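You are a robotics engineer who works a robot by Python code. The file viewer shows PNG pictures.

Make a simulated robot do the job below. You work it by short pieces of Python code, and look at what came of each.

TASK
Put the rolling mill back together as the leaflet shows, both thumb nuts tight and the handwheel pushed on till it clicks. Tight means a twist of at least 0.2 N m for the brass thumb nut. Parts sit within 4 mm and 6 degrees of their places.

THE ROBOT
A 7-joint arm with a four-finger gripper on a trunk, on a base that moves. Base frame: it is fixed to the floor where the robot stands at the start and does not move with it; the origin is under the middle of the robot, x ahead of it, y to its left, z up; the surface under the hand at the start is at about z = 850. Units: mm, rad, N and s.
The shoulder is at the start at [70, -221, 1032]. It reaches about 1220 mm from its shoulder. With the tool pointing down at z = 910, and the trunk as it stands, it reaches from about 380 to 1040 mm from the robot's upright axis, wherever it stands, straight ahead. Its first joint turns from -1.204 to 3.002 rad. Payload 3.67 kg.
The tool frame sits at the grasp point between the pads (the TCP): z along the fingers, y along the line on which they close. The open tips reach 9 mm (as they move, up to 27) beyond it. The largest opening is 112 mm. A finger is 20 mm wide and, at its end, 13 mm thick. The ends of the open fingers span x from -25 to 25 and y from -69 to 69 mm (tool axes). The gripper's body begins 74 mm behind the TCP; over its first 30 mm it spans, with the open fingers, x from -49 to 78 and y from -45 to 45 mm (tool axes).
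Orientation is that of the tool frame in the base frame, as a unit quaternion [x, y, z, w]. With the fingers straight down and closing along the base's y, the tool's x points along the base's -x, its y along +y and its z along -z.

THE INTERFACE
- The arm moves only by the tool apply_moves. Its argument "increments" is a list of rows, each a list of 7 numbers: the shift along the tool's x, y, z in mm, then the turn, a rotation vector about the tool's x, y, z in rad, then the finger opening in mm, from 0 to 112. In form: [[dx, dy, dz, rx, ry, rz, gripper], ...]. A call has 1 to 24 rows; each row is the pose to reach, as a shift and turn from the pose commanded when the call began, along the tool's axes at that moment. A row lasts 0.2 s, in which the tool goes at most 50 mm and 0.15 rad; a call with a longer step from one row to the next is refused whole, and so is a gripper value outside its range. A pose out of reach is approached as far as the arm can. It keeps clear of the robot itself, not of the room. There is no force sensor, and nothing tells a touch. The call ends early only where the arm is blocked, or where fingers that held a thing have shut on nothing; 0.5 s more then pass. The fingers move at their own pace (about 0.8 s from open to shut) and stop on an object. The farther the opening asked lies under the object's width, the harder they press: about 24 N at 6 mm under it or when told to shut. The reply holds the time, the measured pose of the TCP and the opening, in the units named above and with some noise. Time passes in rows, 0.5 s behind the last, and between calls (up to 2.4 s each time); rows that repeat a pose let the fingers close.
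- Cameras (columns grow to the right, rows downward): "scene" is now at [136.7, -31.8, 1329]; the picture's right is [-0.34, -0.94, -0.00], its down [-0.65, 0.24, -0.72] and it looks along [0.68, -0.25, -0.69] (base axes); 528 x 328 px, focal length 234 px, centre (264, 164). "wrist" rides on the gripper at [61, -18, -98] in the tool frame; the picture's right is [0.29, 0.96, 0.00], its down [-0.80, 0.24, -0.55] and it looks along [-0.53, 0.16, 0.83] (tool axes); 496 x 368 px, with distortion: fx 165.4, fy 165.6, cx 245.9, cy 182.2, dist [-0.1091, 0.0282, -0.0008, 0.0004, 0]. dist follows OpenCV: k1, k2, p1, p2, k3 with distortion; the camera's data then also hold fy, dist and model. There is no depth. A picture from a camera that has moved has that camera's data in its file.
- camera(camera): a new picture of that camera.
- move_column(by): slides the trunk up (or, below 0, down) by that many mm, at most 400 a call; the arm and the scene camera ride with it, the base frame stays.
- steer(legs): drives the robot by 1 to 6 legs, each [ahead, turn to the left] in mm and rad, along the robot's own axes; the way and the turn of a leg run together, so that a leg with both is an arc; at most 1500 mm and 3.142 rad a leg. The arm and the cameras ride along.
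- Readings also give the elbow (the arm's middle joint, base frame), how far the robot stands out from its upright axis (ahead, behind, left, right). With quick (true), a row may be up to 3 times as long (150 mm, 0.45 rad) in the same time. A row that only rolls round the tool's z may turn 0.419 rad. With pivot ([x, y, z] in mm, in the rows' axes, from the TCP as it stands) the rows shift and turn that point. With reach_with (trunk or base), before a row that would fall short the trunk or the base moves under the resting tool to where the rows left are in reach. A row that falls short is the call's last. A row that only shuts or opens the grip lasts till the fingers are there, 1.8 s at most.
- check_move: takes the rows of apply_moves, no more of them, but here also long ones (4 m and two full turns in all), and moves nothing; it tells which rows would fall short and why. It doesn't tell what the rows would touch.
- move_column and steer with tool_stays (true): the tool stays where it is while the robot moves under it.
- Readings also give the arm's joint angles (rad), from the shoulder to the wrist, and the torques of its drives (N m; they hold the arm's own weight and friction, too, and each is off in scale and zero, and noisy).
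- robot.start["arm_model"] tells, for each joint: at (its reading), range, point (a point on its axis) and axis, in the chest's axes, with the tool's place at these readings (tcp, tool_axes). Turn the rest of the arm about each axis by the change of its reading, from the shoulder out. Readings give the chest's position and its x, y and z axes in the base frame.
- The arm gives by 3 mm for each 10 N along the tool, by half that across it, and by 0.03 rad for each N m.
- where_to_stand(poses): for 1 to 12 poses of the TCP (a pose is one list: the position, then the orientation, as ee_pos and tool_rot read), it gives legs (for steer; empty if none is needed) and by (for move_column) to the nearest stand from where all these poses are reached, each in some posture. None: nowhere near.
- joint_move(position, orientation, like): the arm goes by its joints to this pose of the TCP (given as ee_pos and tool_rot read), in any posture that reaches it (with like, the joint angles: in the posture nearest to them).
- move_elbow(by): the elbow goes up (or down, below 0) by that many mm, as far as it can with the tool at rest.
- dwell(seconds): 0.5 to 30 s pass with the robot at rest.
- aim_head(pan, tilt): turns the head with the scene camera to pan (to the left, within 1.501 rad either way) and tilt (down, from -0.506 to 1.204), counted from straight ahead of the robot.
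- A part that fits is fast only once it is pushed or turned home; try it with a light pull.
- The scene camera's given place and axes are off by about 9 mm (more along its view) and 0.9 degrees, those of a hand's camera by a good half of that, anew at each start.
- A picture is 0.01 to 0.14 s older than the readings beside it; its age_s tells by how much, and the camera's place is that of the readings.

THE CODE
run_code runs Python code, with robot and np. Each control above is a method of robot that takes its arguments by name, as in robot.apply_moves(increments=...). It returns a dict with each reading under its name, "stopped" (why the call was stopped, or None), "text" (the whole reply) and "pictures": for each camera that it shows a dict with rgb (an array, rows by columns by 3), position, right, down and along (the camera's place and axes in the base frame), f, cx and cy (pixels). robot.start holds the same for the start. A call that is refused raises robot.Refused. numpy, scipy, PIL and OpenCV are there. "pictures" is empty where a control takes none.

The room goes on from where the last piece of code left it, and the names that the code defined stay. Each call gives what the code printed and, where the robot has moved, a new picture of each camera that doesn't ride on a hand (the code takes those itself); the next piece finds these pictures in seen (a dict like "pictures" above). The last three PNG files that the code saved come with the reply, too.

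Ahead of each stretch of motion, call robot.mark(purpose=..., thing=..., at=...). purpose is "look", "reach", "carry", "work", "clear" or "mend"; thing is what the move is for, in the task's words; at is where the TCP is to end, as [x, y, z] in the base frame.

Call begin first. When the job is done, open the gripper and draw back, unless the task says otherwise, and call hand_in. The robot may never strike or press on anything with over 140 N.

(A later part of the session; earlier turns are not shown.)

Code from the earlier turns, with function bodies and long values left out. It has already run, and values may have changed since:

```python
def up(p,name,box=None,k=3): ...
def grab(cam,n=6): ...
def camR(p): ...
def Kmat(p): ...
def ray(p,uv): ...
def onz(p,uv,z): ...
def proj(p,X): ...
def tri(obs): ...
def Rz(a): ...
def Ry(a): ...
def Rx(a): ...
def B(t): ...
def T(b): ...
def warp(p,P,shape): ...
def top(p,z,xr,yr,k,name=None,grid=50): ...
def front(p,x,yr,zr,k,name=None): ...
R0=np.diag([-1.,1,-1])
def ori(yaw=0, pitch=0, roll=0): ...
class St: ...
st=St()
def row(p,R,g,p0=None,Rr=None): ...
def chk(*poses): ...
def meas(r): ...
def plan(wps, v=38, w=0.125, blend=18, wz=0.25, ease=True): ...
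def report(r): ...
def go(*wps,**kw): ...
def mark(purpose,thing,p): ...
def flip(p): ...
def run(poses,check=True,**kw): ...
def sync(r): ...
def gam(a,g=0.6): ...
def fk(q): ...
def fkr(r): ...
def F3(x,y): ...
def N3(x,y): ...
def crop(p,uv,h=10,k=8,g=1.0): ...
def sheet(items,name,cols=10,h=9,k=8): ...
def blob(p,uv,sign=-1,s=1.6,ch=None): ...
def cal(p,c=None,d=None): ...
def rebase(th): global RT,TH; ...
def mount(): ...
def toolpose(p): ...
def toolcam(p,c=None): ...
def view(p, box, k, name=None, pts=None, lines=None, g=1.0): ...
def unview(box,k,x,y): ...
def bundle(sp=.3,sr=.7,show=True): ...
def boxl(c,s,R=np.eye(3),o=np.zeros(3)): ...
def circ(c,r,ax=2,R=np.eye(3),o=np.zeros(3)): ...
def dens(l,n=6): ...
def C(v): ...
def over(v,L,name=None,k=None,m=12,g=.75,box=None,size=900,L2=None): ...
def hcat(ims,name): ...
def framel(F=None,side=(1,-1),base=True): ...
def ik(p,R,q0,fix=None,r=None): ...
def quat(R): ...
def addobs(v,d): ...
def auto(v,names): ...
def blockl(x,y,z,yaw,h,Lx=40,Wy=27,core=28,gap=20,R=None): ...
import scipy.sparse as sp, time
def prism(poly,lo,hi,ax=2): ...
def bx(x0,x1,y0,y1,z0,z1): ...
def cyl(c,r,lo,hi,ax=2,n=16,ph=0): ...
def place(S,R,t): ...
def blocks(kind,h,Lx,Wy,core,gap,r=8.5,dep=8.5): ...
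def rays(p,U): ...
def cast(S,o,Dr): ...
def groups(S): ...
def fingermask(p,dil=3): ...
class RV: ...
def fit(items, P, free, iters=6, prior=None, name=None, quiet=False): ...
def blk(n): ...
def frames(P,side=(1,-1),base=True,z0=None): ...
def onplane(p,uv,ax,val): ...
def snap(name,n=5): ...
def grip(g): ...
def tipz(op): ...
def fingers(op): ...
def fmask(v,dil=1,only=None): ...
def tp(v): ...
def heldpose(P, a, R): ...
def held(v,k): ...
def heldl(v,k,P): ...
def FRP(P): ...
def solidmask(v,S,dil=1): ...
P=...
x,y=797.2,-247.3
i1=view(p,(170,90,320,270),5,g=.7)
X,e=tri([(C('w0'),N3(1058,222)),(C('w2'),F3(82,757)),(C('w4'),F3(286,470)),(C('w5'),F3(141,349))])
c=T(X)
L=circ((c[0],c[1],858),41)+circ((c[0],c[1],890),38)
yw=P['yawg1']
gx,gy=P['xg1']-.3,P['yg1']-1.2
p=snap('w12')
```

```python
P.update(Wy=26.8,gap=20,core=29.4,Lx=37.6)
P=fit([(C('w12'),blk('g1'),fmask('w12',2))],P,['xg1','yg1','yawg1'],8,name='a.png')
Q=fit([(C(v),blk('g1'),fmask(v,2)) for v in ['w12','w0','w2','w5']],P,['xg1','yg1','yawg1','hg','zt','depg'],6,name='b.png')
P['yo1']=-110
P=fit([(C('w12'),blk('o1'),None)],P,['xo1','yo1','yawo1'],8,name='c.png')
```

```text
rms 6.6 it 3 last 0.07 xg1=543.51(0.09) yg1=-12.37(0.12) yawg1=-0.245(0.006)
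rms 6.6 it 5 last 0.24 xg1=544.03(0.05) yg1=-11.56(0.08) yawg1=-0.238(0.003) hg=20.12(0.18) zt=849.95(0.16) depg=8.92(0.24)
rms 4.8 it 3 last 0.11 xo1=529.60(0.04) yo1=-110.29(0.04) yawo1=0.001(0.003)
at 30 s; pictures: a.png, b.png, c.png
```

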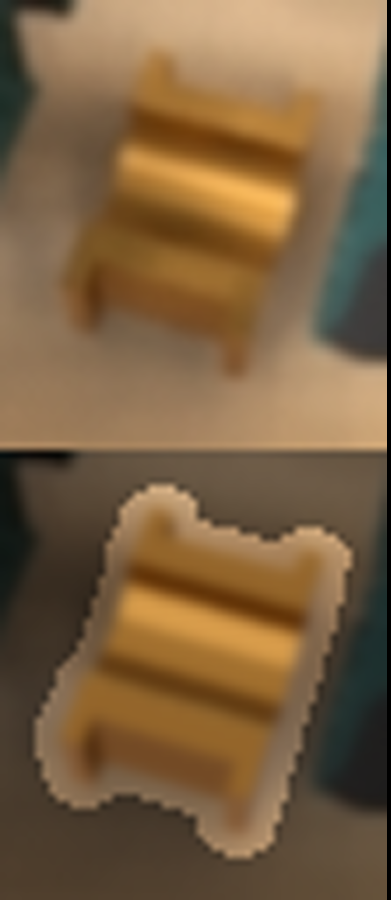

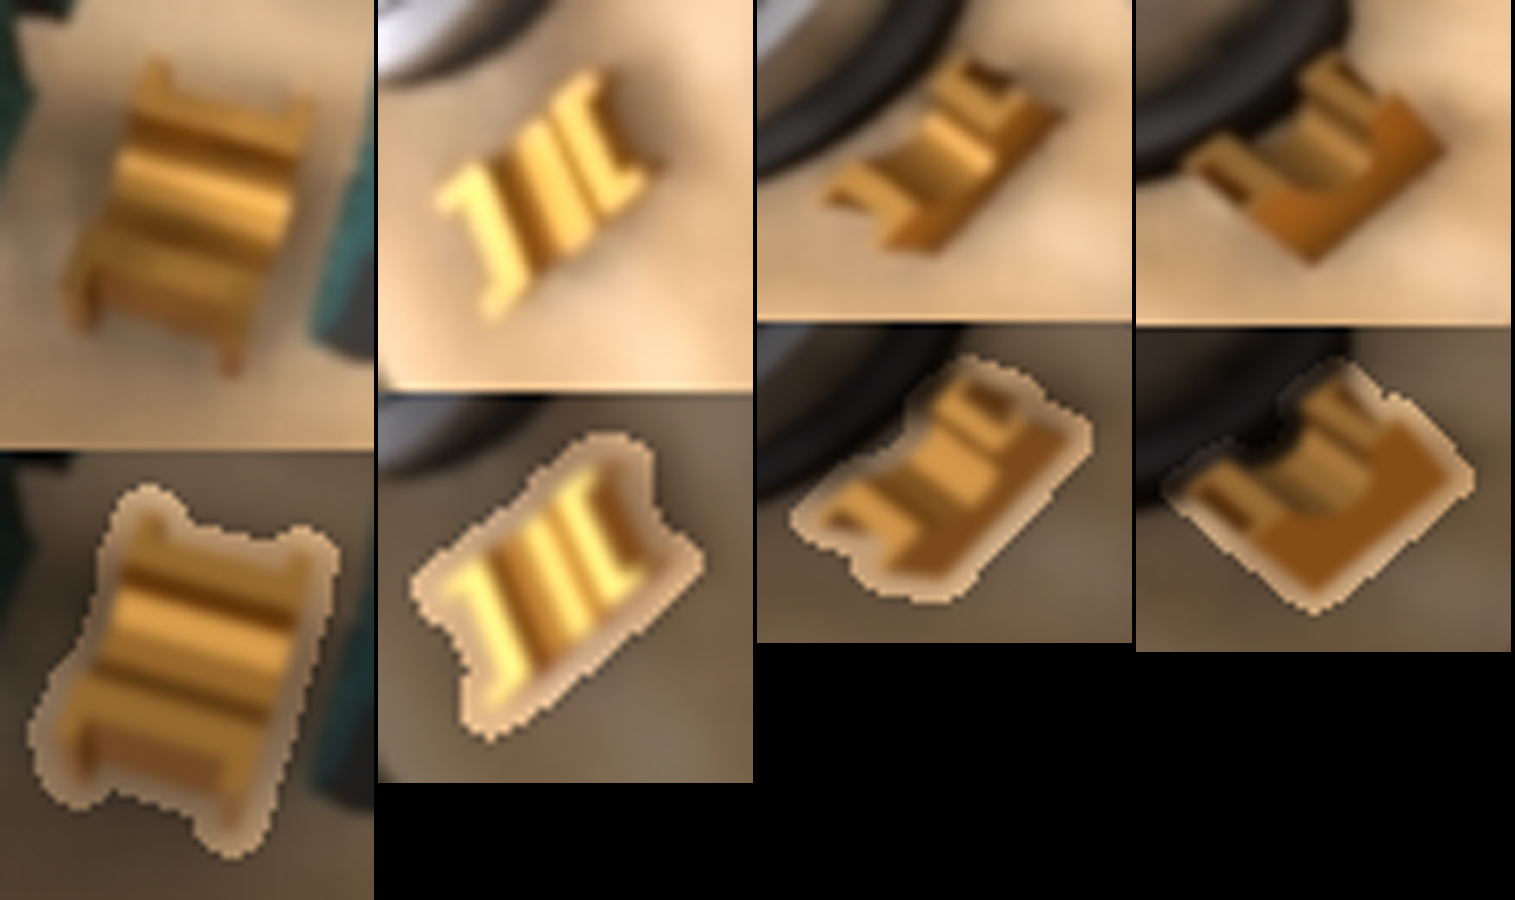

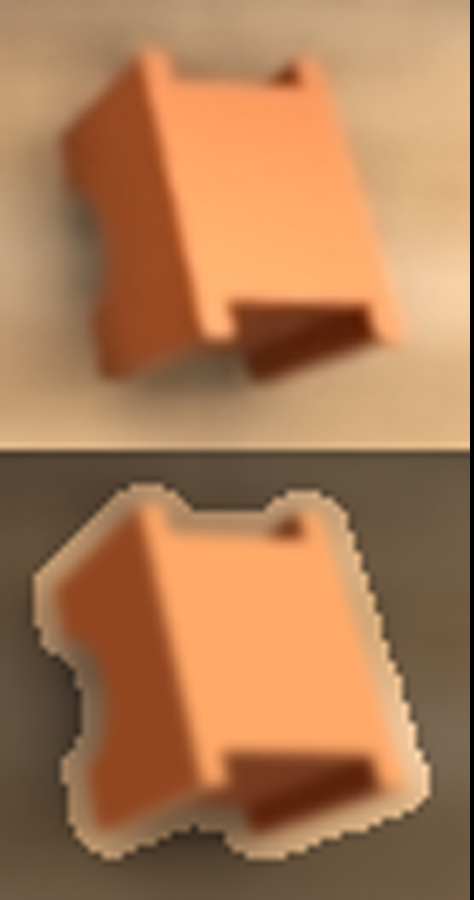

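```python
P.update(zt=850.3,hg=19.8,depg=9,ho=31.6,xg1=543.8,yg1=-12.2,yawg1=-.24)
yw=-.241
go(((543.5,-13.2,888.5),ori(yw),33),v=14)
if st.mp[2]-st.p[2]>2.5: raise RuntimeError('touch')
grip(18); p=snap('w13'); i1=view(p,(170,130,320,270),5)
mark('carry','second brass bearing block',(796.7,-141.6,936))
go(((545,-16,985),ori(yw),18),((715,-112,1062),ori(),18),((797.2,-141.6,1062),ori(),18),((797.2,-141.6,1022),ori(),18))
p=snap('w14'); hcat([i1,view(p,(170,130,320,270),5)],'a.png')
a,R=tp('w13'); h=(R@R0.T).T@(np.array([P['xg1'],P['yg1'],P['zt']])-a); print(h); P.update(hx=h[0],hy=-.4,hz=h[2])
P=fit([(C(v),held(v,'g'),fmask(v,1,'R')|~solidmask(v,held(v,'g')(P)[:-4],5)) for v in ['w13']],P,['hx','hy'],6)
print(heldpose(P,*tp('w14'))[1])
def posts(side): return [l for i,l in enumerate(framel(FRP(P),(side,),False)) if i in (1,7)]+sum([circ((P['xf']+sx*P['fa'],P['yf']+side*P['fb'],P['ztop']+(P['hs'] if sx*side<0 else P['hp'])),3) for sx in (1,-1)],[])
def seated(side,z,h): return blockl(P['xf'],P['yf']+side*P['fb'],z,0,h,P['Lx'],P['Wy'],P['core'],P['gap'])
over('w14',heldl('w14','g',P),'b.png',box=(205,150,285,255),k=10,L2=posts(1))
over('w14',seated(-1,P['zs'],P['hg']),'c.png',L2=posts(-1));
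```

```text
t 31.3 cmd [543.5 -13.2 888.5] err [-0.25 -0.24 -1.1 ] rot mrad [-0.  2. -2.] open 32.7 stopped None
   q [2.522, -0.068, 0.471, 2.19, -0.543, -0.422, 1.148] tau [35.24, 6.46, 2.82, -6.89, -0.33, -0.34, -0.42] chest z 1131.8
t 31.9 cmd [543.5 -13.2 888.5] err [ 0.34 -0.13 -0.3 ] rot mrad [-0.  2. -2.] open 25.8 stopped None
   q [2.524, -0.068, 0.473, 2.19, -0.543, -0.422, 1.148] tau [34.91, 7.91, 1.98, -8.42, -0.15, -0.79, -0.32] chest z 1131.8
w13 tool [543.89 -14.33 888.59] minus cmd [ 0.39 -1.13  0.09] rot mrad [1.4 4.1 2.8] fk-cam [-0.74  1.97 -0.25]
t 35.1 cmd [ 797.2 -141.6 1022. ] err [-0.39  2.17  1.2 ] rot mrad [ 2.  0. -3.] open 25.8 stopped None
   q [2.382, 0.26, 0.501, 1.611, -0.627, -0.998, 0.574] tau [46.81, -1.8, 8.35, -12.85, -0.21, -0.48, -0.23] chest z 1132.2
w14 tool [ 797.37 -140.33 1022.21] minus cmd [0.17 1.27 0.21] rot mrad [ 2.1  1.1 -3.7] fk-cam [-0.53  1.03 -1.17]
[ -0.42   2.04 -38.29]
rms 8.4 it 5 last 0.17 hx=-0.93(0.09) hy=-1.18(0.14)
[ 796.39 -141.42  983.92]
w14 (205, 150, 285, 255) 10
w14 (300, 191, 397, 299) 8
at 35 s; pictures: scene, a.png, b.png, c.png
```

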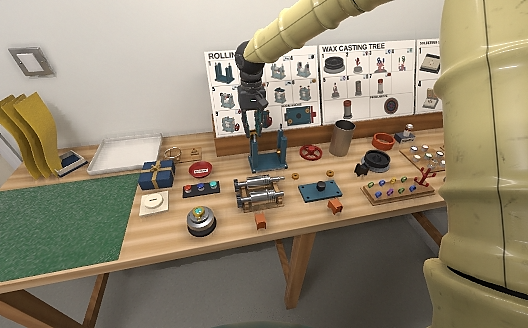

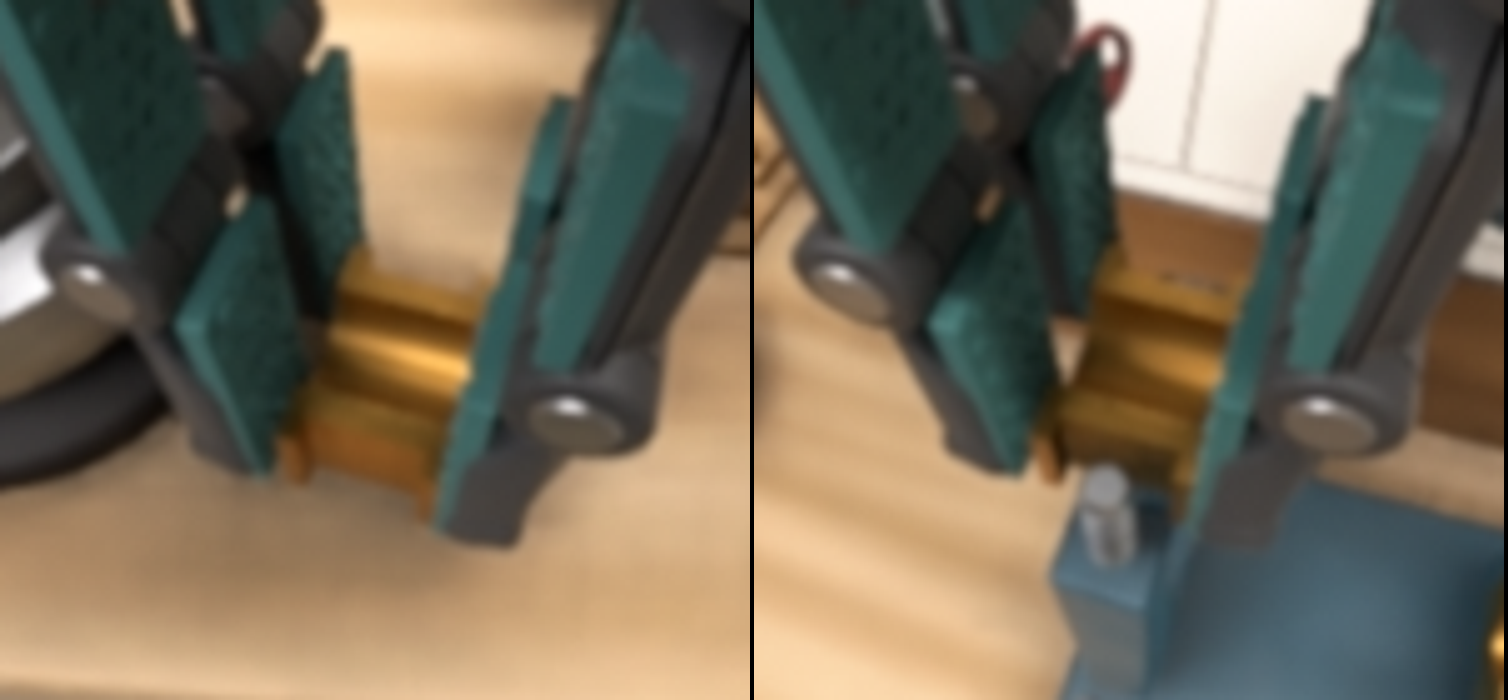

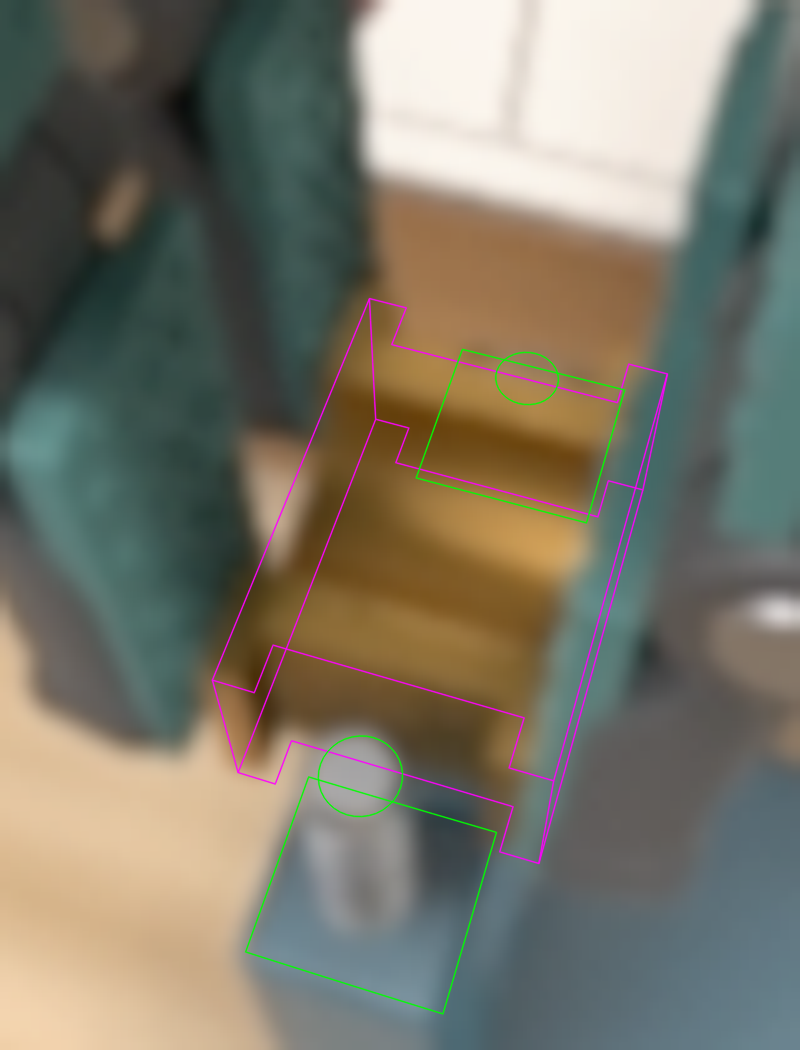

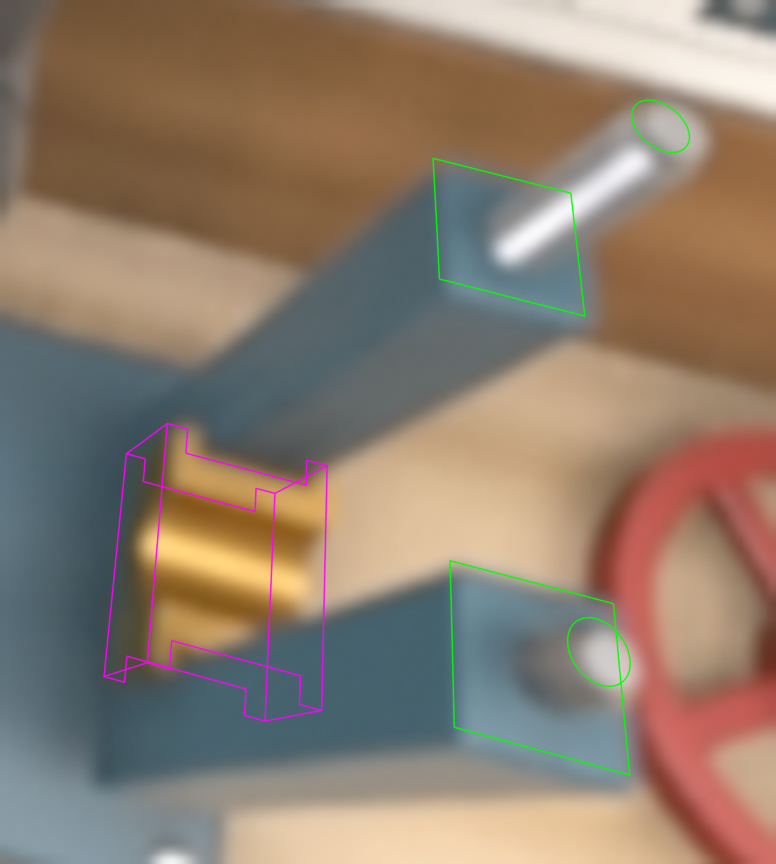

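```python
def relfit(v,mask,z0=935,free=('xf','yf','yawf'),name='a.png',side=(1,-1)):
    m=mask|~solidmask(v,frames(P,side,False,z0+14),3)
    return fit([(C(v),lambda P:frames(P,side,False,z0),m)],P,list(free),5,name=name)
m=fmask('w14',2)|solidmask('w14',held('w14','g')(P)[:-4],1)
Q=relfit('w14',m)
P.update(hx=-.6,hy=-.7)
print(heldpose(P,*tp('w14'))[1],Q['xf']-Q['yawf']*Q['fb'],Q['yf']+Q['fb'])
Q=relfit('w14',m,free=('xf','yf','yawf','ztop'))
print(Q['xf']-Q['yawf']*Q['fb'],Q['yf']+Q['fb'])
```

```text
rms 8.3 it 4 last 0.47 xf=795.96(0.08) yf=-194.83(0.07) yawf=-0.003(0.002)
[ 796.72 -140.95  983.92] 796.1309977115603 -142.04209011418442
rms 7.7 it 4 last 0.22 xf=795.70(0.08) yf=-194.23(0.07) yawf=-0.006(0.002) ztop=980.90(0.14)
796.031880244199 -141.4418625012617
at 35 s; pictures: a.png
```

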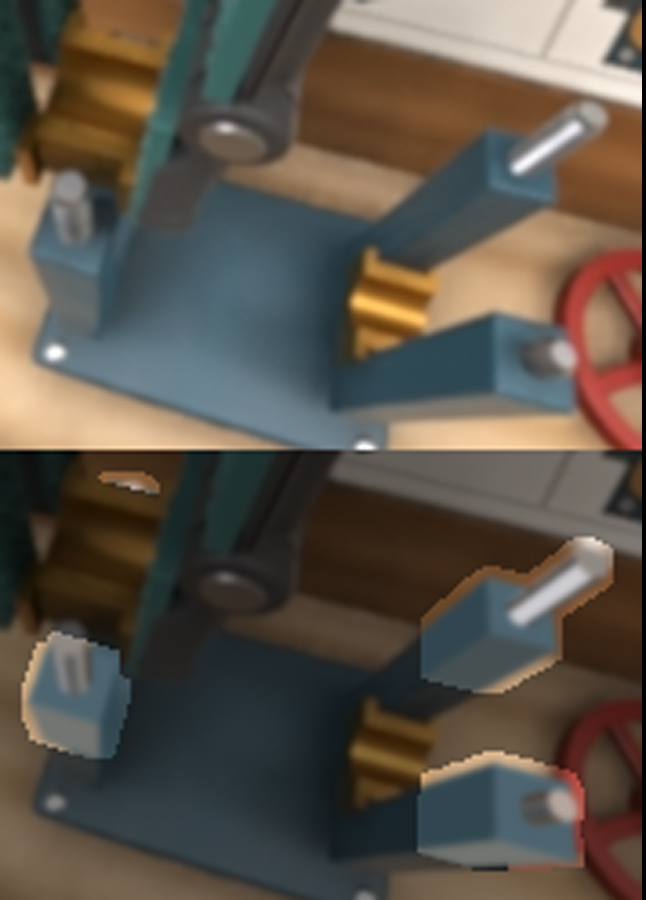

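```python
x,y=796.8,-142.0
tau0=st.last['joint torques'][0]
run([((x,y,1020.5),ori(),18),((x,y,1018),ori(),18),((x,y,1014.5),ori(),18),((x,y,1010),ori(),18)])
p=snap('w15')
over('w15',heldl('w15','g',P),'a.png',box=(205,150,285,255),k=10,L2=posts(1)); print(heldpose(P,*tp('w15'))[1])
```

```text
t 36.2 cmd [ 796.8 -142.  1010. ] err [ 0.81  2.44 -0.4 ] rot mrad [ 2.  2. -3.] open 25.8 stopped None
   q [2.372, 0.258, 0.494, 1.614, -0.628, -0.983, 0.576] tau [48.45, -2.94, 8.78, -14.43, -0.22, -0.42, -0.35] chest z 1132.1
w15 tool [ 798.03 -140.16 1010.23] minus cmd [1.23 1.84 0.23] rot mrad [ 3.2  2.8 -2.6] fk-cam [-0.53 -0.39  0.04]
w15 (205, 150, 285, 255) 10
[ 797.32 -140.74  971.94]
at 36 s; pictures: scene, a.png
```

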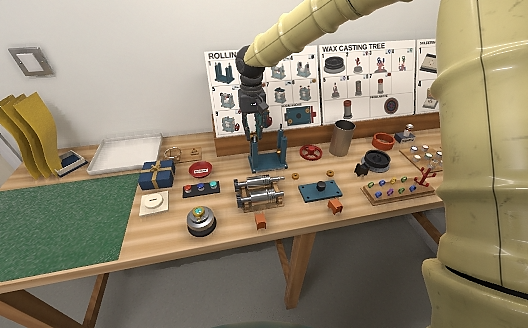

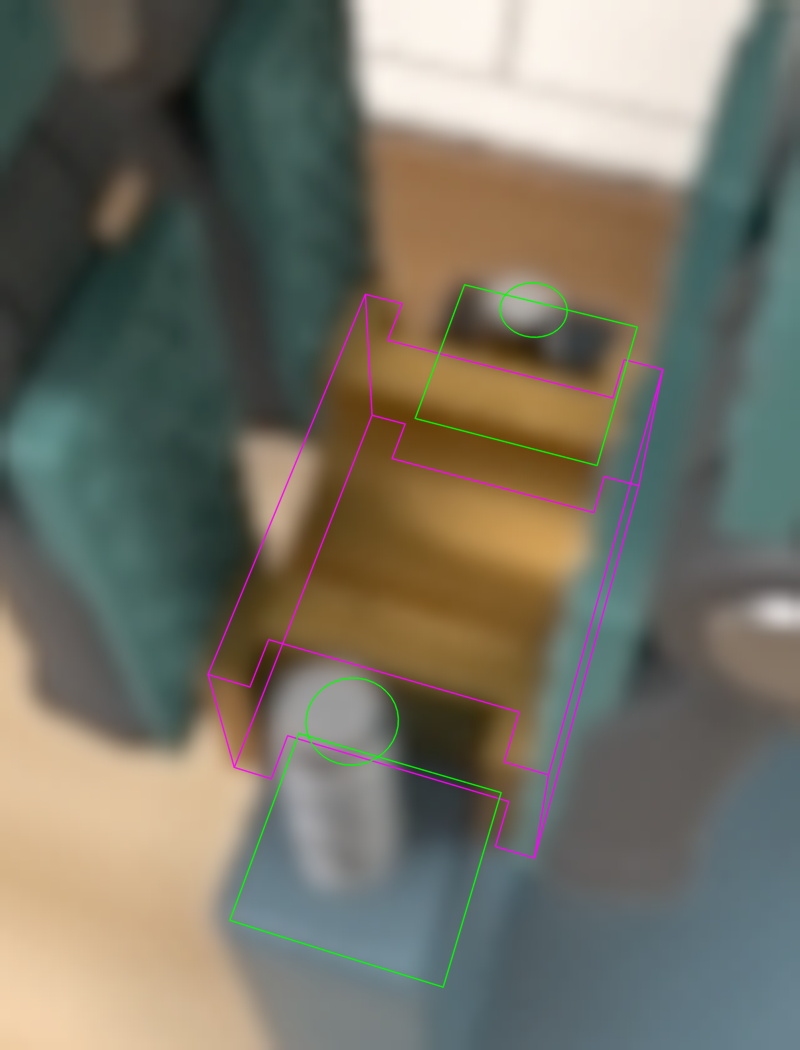

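```python
go(((797,-141.6,936.8),ori(),18),v=18)
if abs(st.mp[2]-936.3)>2.5: raise RuntimeError('touch')
mark('clear','second brass bearing block',(797,-141.6,1045))
grip(38); p=snap('w16'); view(p,(0,0,496,368),3,'a.png')
print(T(tri([(C('w0'),N3(565,57)),(C('w2'),F3(653,702)),(C('w4'),F3(845,484)),(C('w8'),F3(594,1005)),(C('w5'),F3(876,379)),(C('w3'),F3(350,596))])[0]))
print(T(tri([(C('w2'),F3(581,798)),(C('w4'),F3(773,562)),(C('w5'),F3(788,466)),(C('w3'),F3(287,677))])[0]))
def rolll(x,y,z,long,R=np.eye(3),D=None):
    D=D or RD; o=np.array([x,y,z]); L=[]
    segs=[(D['g1'],D['g0'],D['rg']),(D['g0'],D['b'],D['rj']),(D['b'],-D['b'],D['rb']),(-D['b'],-D['e0'] if long else -D['e2'],D['rj'])]+([(-D['e0'],-D['e1'],D['re'])] if long else [])
    for a,b,r in segs: L+=circ((0,a,0),r,1,R,o)+circ((0,b,0),r,1,R,o)
    return L
RD=dict(g1=79,g0=69,rg=22,rj=8,b=37,rb=20,e0=69,e2=66,e1=88,re=5)
hcat([over('w8',rolll(680,-132,885,True),size=1400)],'b.png')
hcat([over('w4',rolll(680,-132,885,True),L2=rolll(610,-132,885,False),size=1400)],'c.png')
```

```text
t 37.8 cmd [ 797.  -141.6  936.8] err [-0.55  0.55  0.3 ] rot mrad [ 4.  1. -3.] open 25.8 stopped None
   q [2.29, 0.241, 0.466, 1.635, -0.67, -0.874, 0.604] tau [50.27, -1.56, 8.78, -11.76, -0.14, -0.51, -0.36] chest z 1133.4
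t 38.4 cmd [ 797.  -141.6  936.8] err [-0.71  0.39  0.5 ] rot mrad [ 4.  1. -3.] open 38.0 stopped None
   q [2.29, 0.241, 0.466, 1.635, -0.668, -0.874, 0.604] tau [49.12, -2.06, 8.79, -11.37, -0.19, -0.59, -0.4] chest z 1133.3
w16 tool [ 797.48 -141.33  935.78] minus cmd [ 0.48  0.27 -1.02] rot mrad [ 3.5  2.1 -2.7] fk-cam [-0.25  1.33  0.77]
[ 674.87 -224.91  882.14]
[ 607.04 -200.85  882.82]
w8 (49, 246, 209, 346) 8
w4 (155, 115, 291, 204) 10
at 38 s; pictures: scene, a.png, b.png, c.png
```

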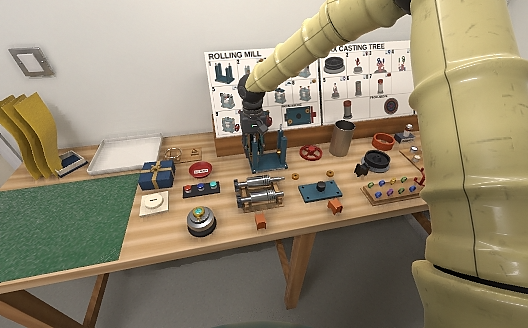

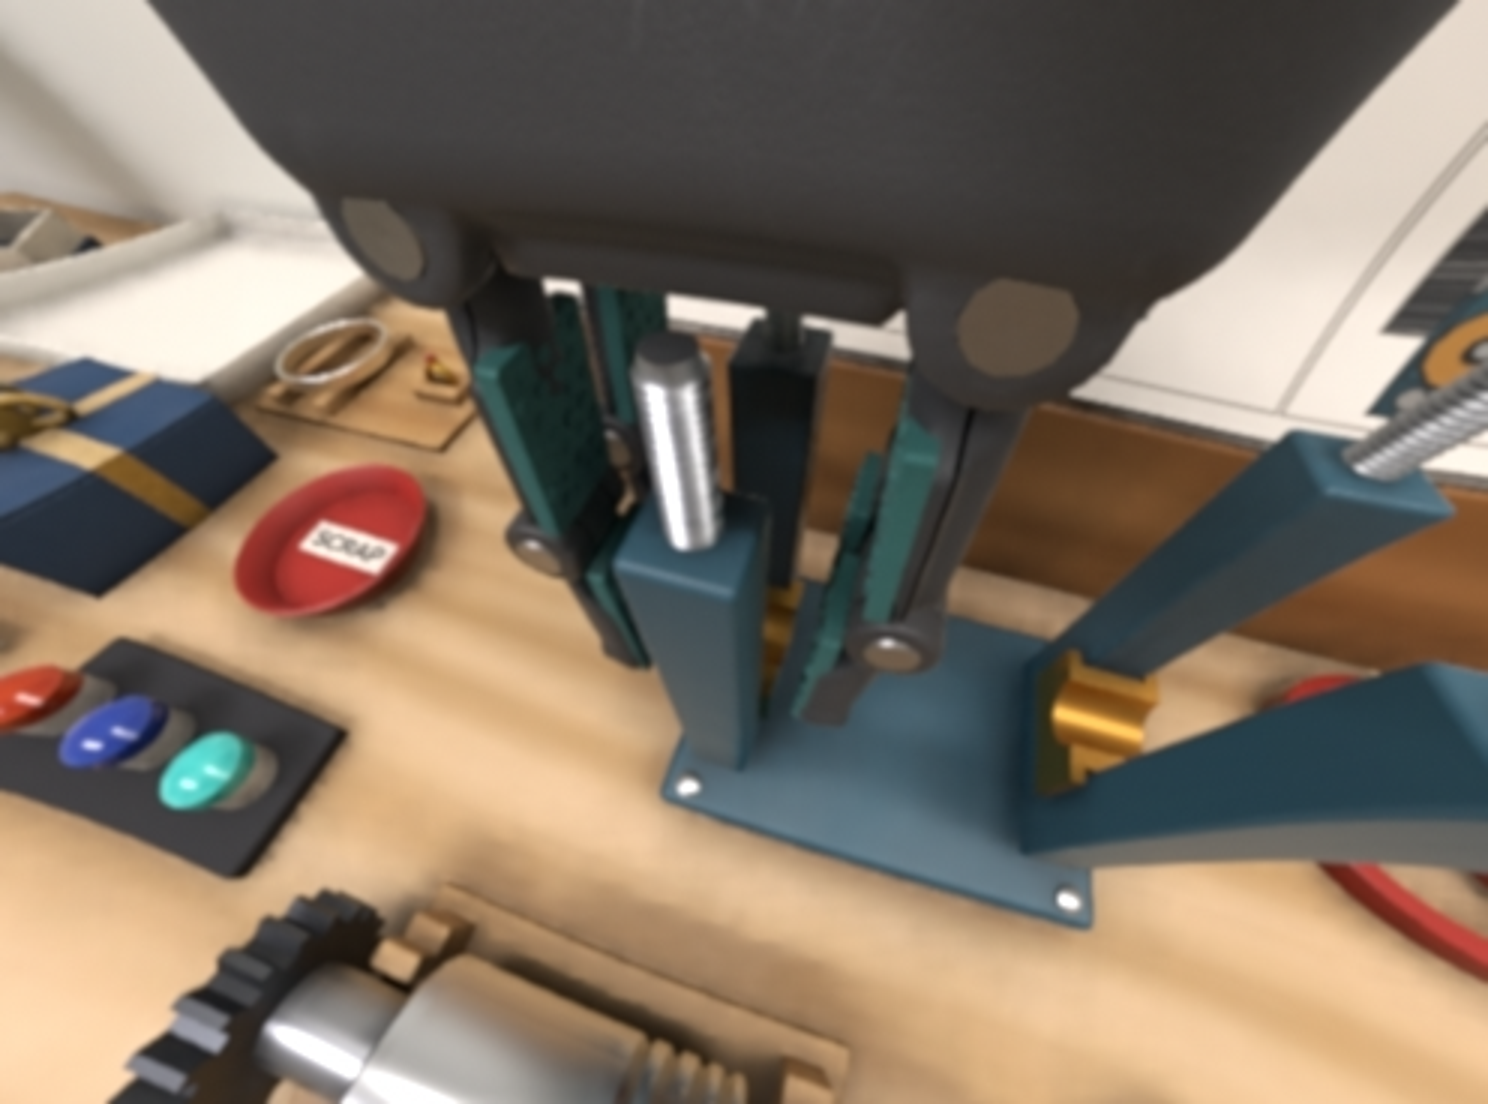

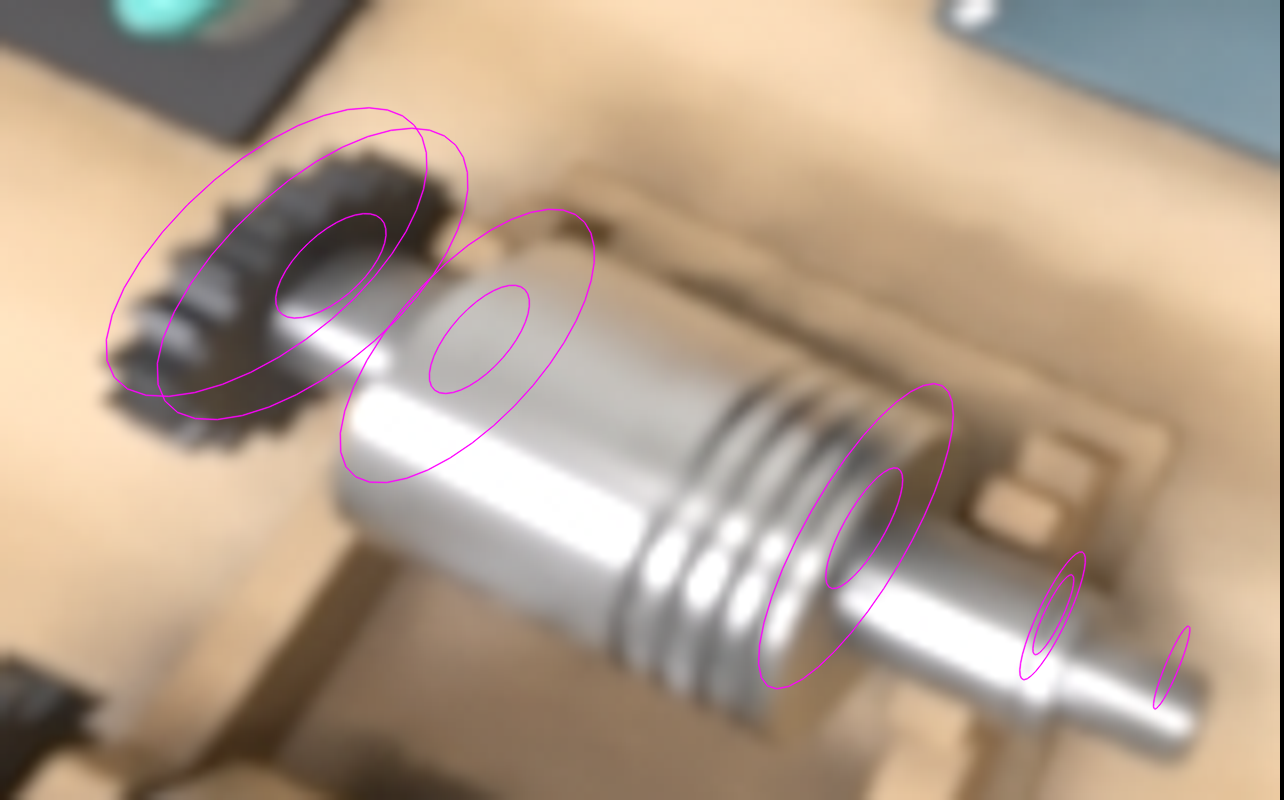

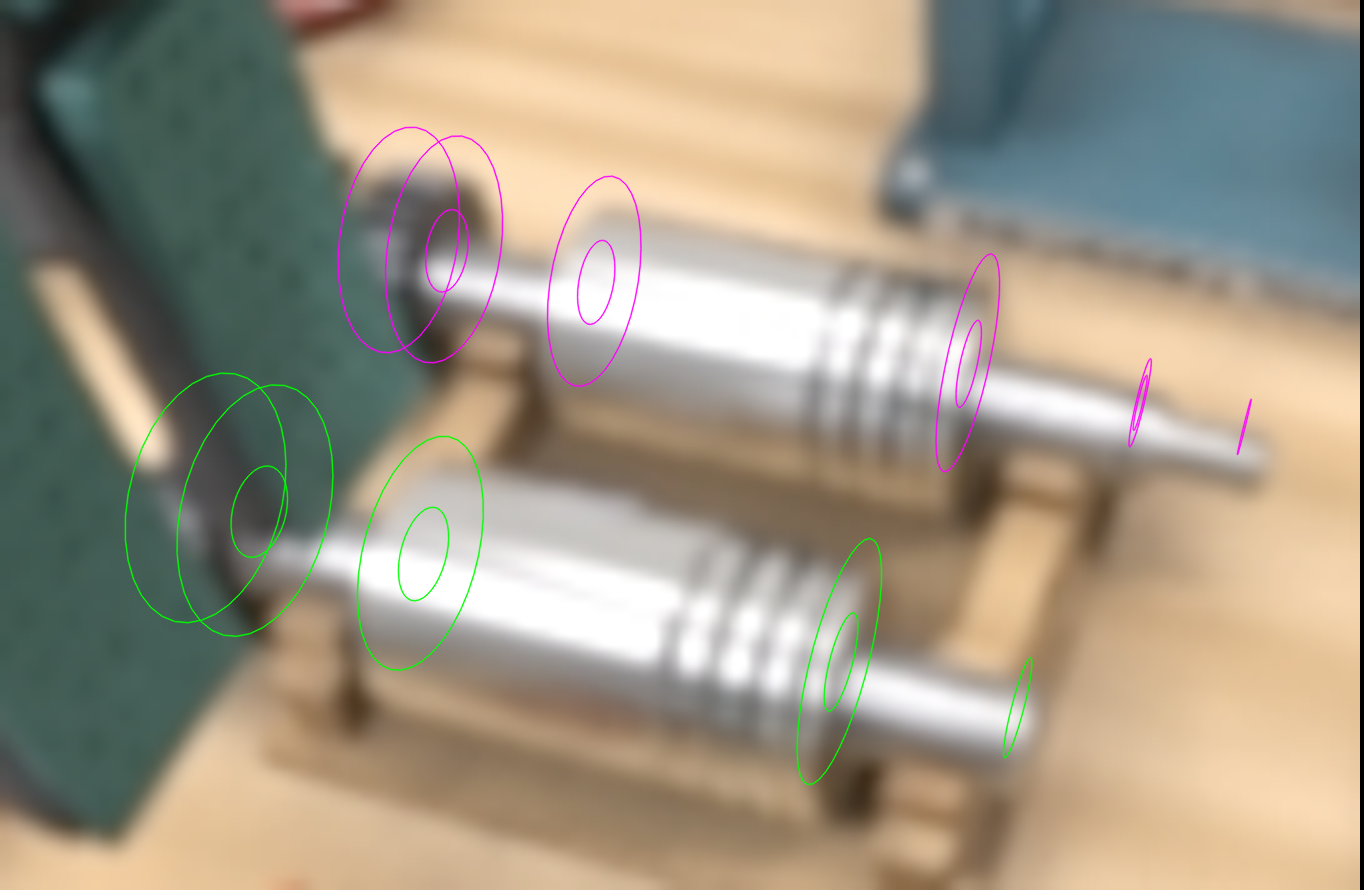

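```python
def rollers(P,long):
    S=[cyl((0,0),P['Rg'],P['G0'],P['G1'],1,16),cyl((0,0),P['Rj'],P['Bl'],P['G0'],1,14),cyl((0,0),P['Rb'],-9,P['Bl'],1,24),cyl((0,0),P['Rb']-.05,-P['Bl'],-9,1,24),cyl((0,0),P['Rj']-.04,-(P['E0'] if long else P['E2']),-P['Bl'],1,14)]
    if long: S.append(cyl((0,0),P['Re'],-P['E1'],-P['E0'],1,12))
    return S
def rol(n): return lambda P: place(rollers(P,n=='A'),Rz(P['yaw'+n]),(P['x'+n],P['y'+n],P['zR']))
P.update(Rg=21.5,G0=69,G1=79,Rj=8,Bl=37,Rb=20,E0=71,E1=91.5,E2=67,Re=6,xA=675,yA=-133.3,yawA=0,xB=607,yB=-133.5,yawB=0,zR=882)
both=lambda P: rol('A')(P)+rol('B')(P)
t0=time.time()
P=fit([(C('w0'),both,None),(C('w2'),both,None),(C('w8'),rol('A'),None),(C('w14'),rol('A'),None)],P,['xA','yA','yawA','xB','yB','zR','Rg','G0','G1','Rj','Bl','Rb','E0','E1','E2','Re'],4,name='a.png'); print(time.time()-t0)
def RDP(P): return dict(g1=P['G1'],g0=P['G0'],rg=P['Rg'],rj=P['Rj'],b=P['Bl'],rb=P['Rb'],e0=P['E0'],e2=P['E2'],e1=P['E1'],re=P['Re'])
RD=RDP(P)
over('w14',rolll(P['xA'],P['yA'],P['zR'],True),'b.png',size=1400)
over('w8',rolll(P['xA'],P['yA'],P['zR'],True),'c.png',size=1400);
```

```text
rms 9.1 it 3 last 1.54 xA=674.76(0.03) yA=-134.17(0.07) yawA=-0.001(0.001) xB=607.00(0.08) yB=-133.54(0.12) zR=881.54(0.11) Rg=20.52(0.06) G0=69.92(0.10) G1=81.47(0.11) Rj=7.54(0.07) Bl=38.83(0.07) Rb=19.92(0.07) E0=72.33(0.26) E1=91.16(0.24) E2=67.60(0.41) Re=4.93(0.11)
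40.896183490753174
w14 (122, 285, 305, 368) 7
w8 (50, 252, 212, 352) 8
at 38 s; pictures: a.png, b.png, c.png
```

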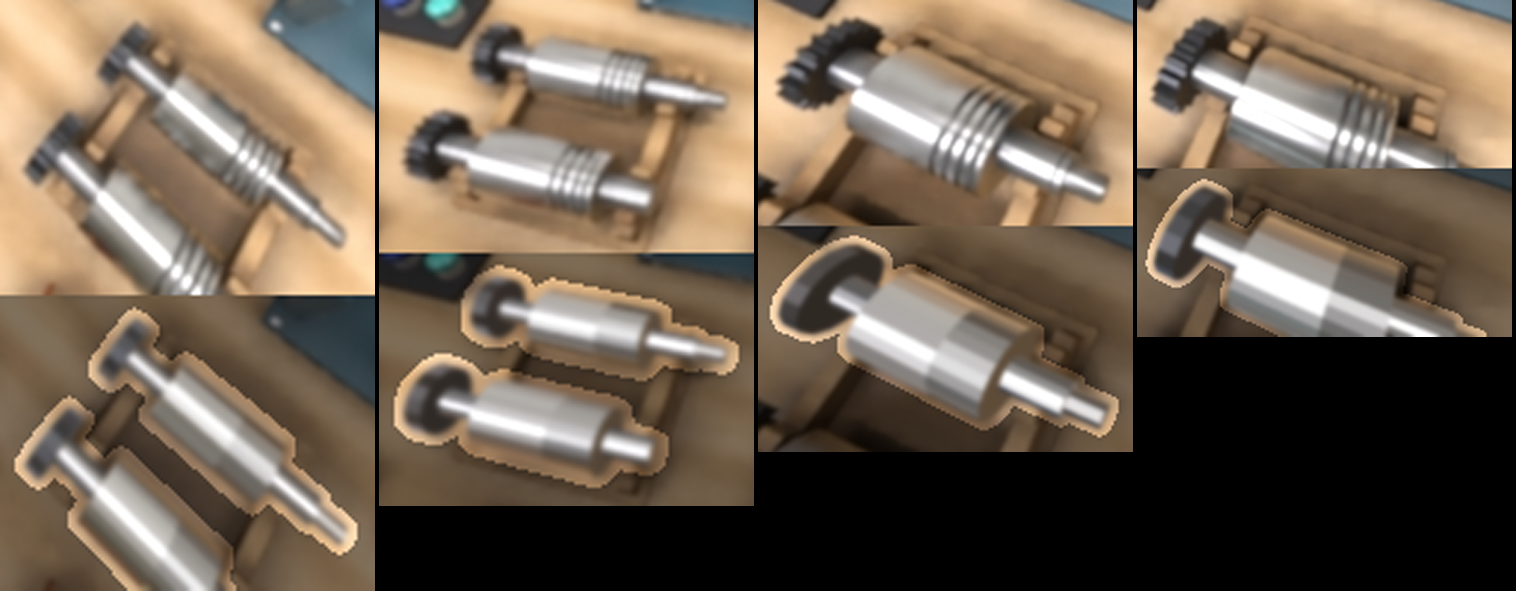

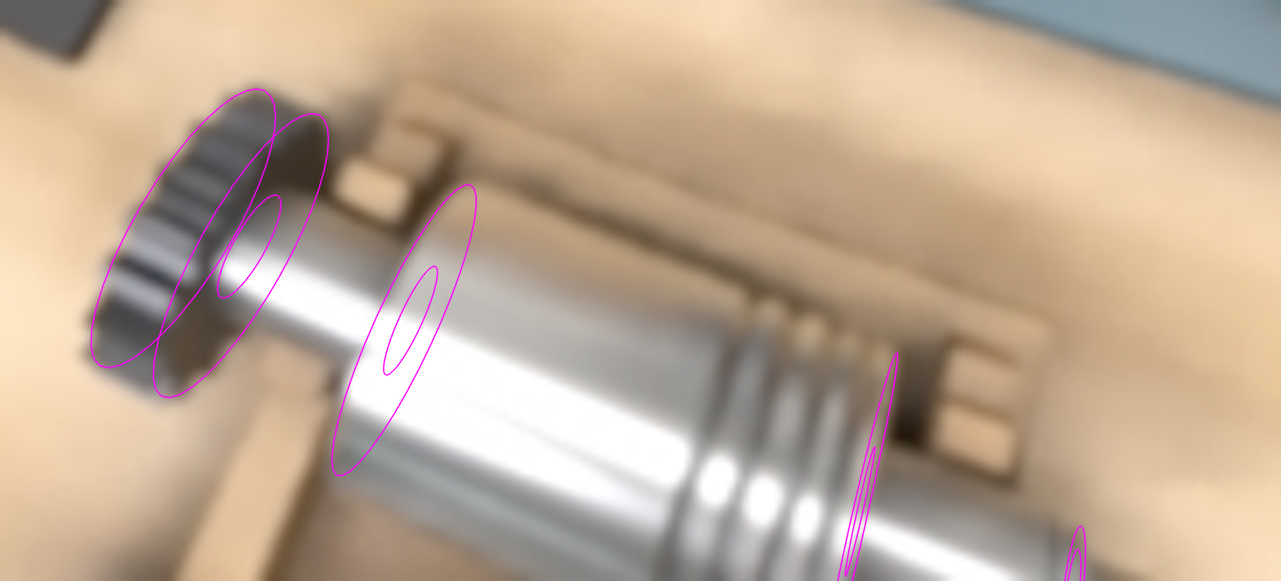

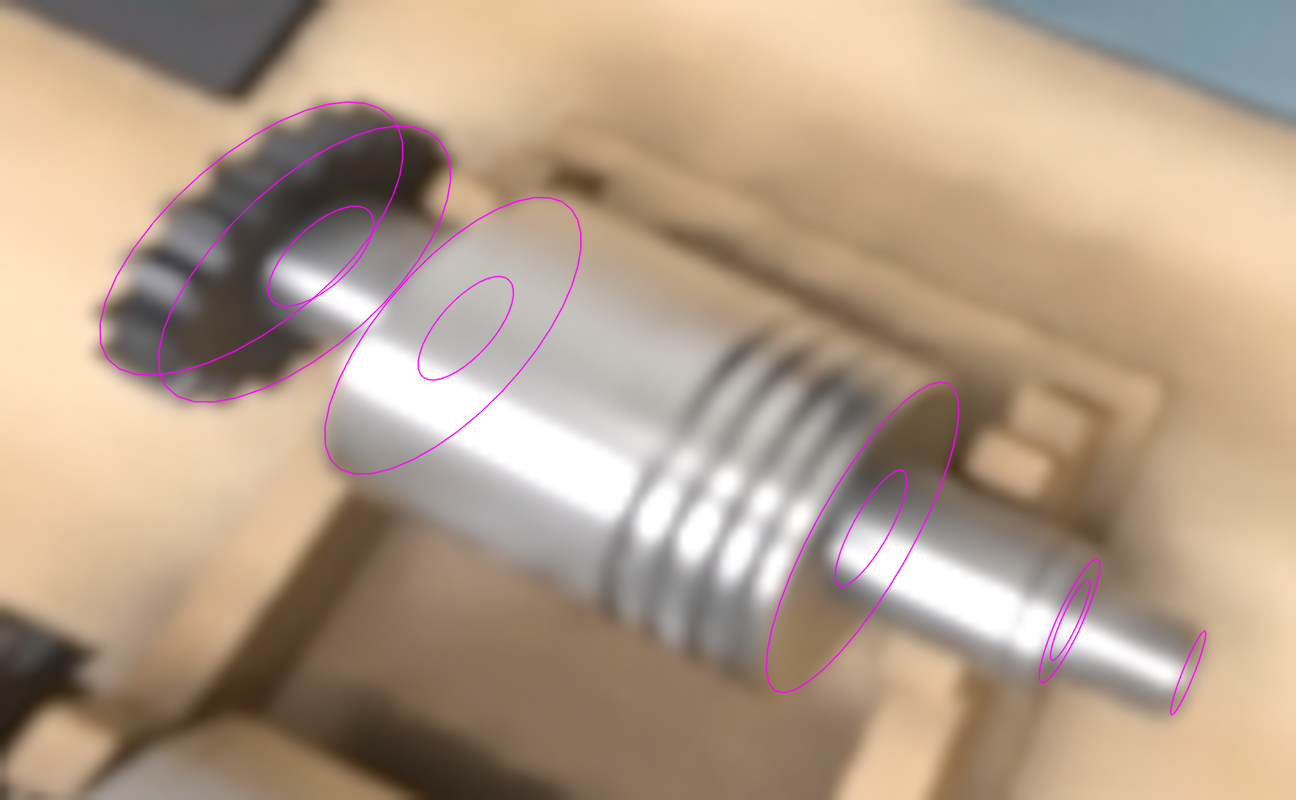

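```python
H=-np.pi/2
mark('reach','lower roller',(674.8,-130,899))
go(((797,-141.6,1042),ori(),38),((740,-136,1046),ori(H*.45),52),((674.5,-130.5,1010),ori(H*.9),52),((674.5,-130.5,955),ori(H),52),w=.14)
p=snap('w17'); view(p,(0,0,496,368),3,'a.png')
Q=fit([(C('w17'),both,fmask('w17',2))],P,['xA','yA','yawA','xB','yB'],4,name='b.png')
S6,_=grab('scene',5); up(S6,'c.png',(200,90,320,220),8)
```

```text
t 42.2 cmd [ 674.5 -130.5  955. ] err [ 0.31 -1.18 -0.6 ] rot mrad [-0.  3. -4.] open 52.0 stopped None
   q [2.564, -0.04, 0.188, 1.958, -0.12, -0.618, 1.827] tau [38.83, 3.3, -0.86, -12.32, -0.37, -0.49, -0.41] chest z 1132.0
w17 tool [ 674.48 -132.55  954.37] minus cmd [-0.02 -2.05 -0.63] rot mrad [-0.4  5.4 -2.6] fk-cam [ 0.34  1.44 -0.51]
rms 9.6 it 3 last 0.26 xA=674.81(0.05) yA=-134.14(0.06) yawA=0.013(0.001) xB=606.80(0.04) yB=-134.06(0.04)
at 42 s; pictures: scene, a.png, b.png, c.png
```

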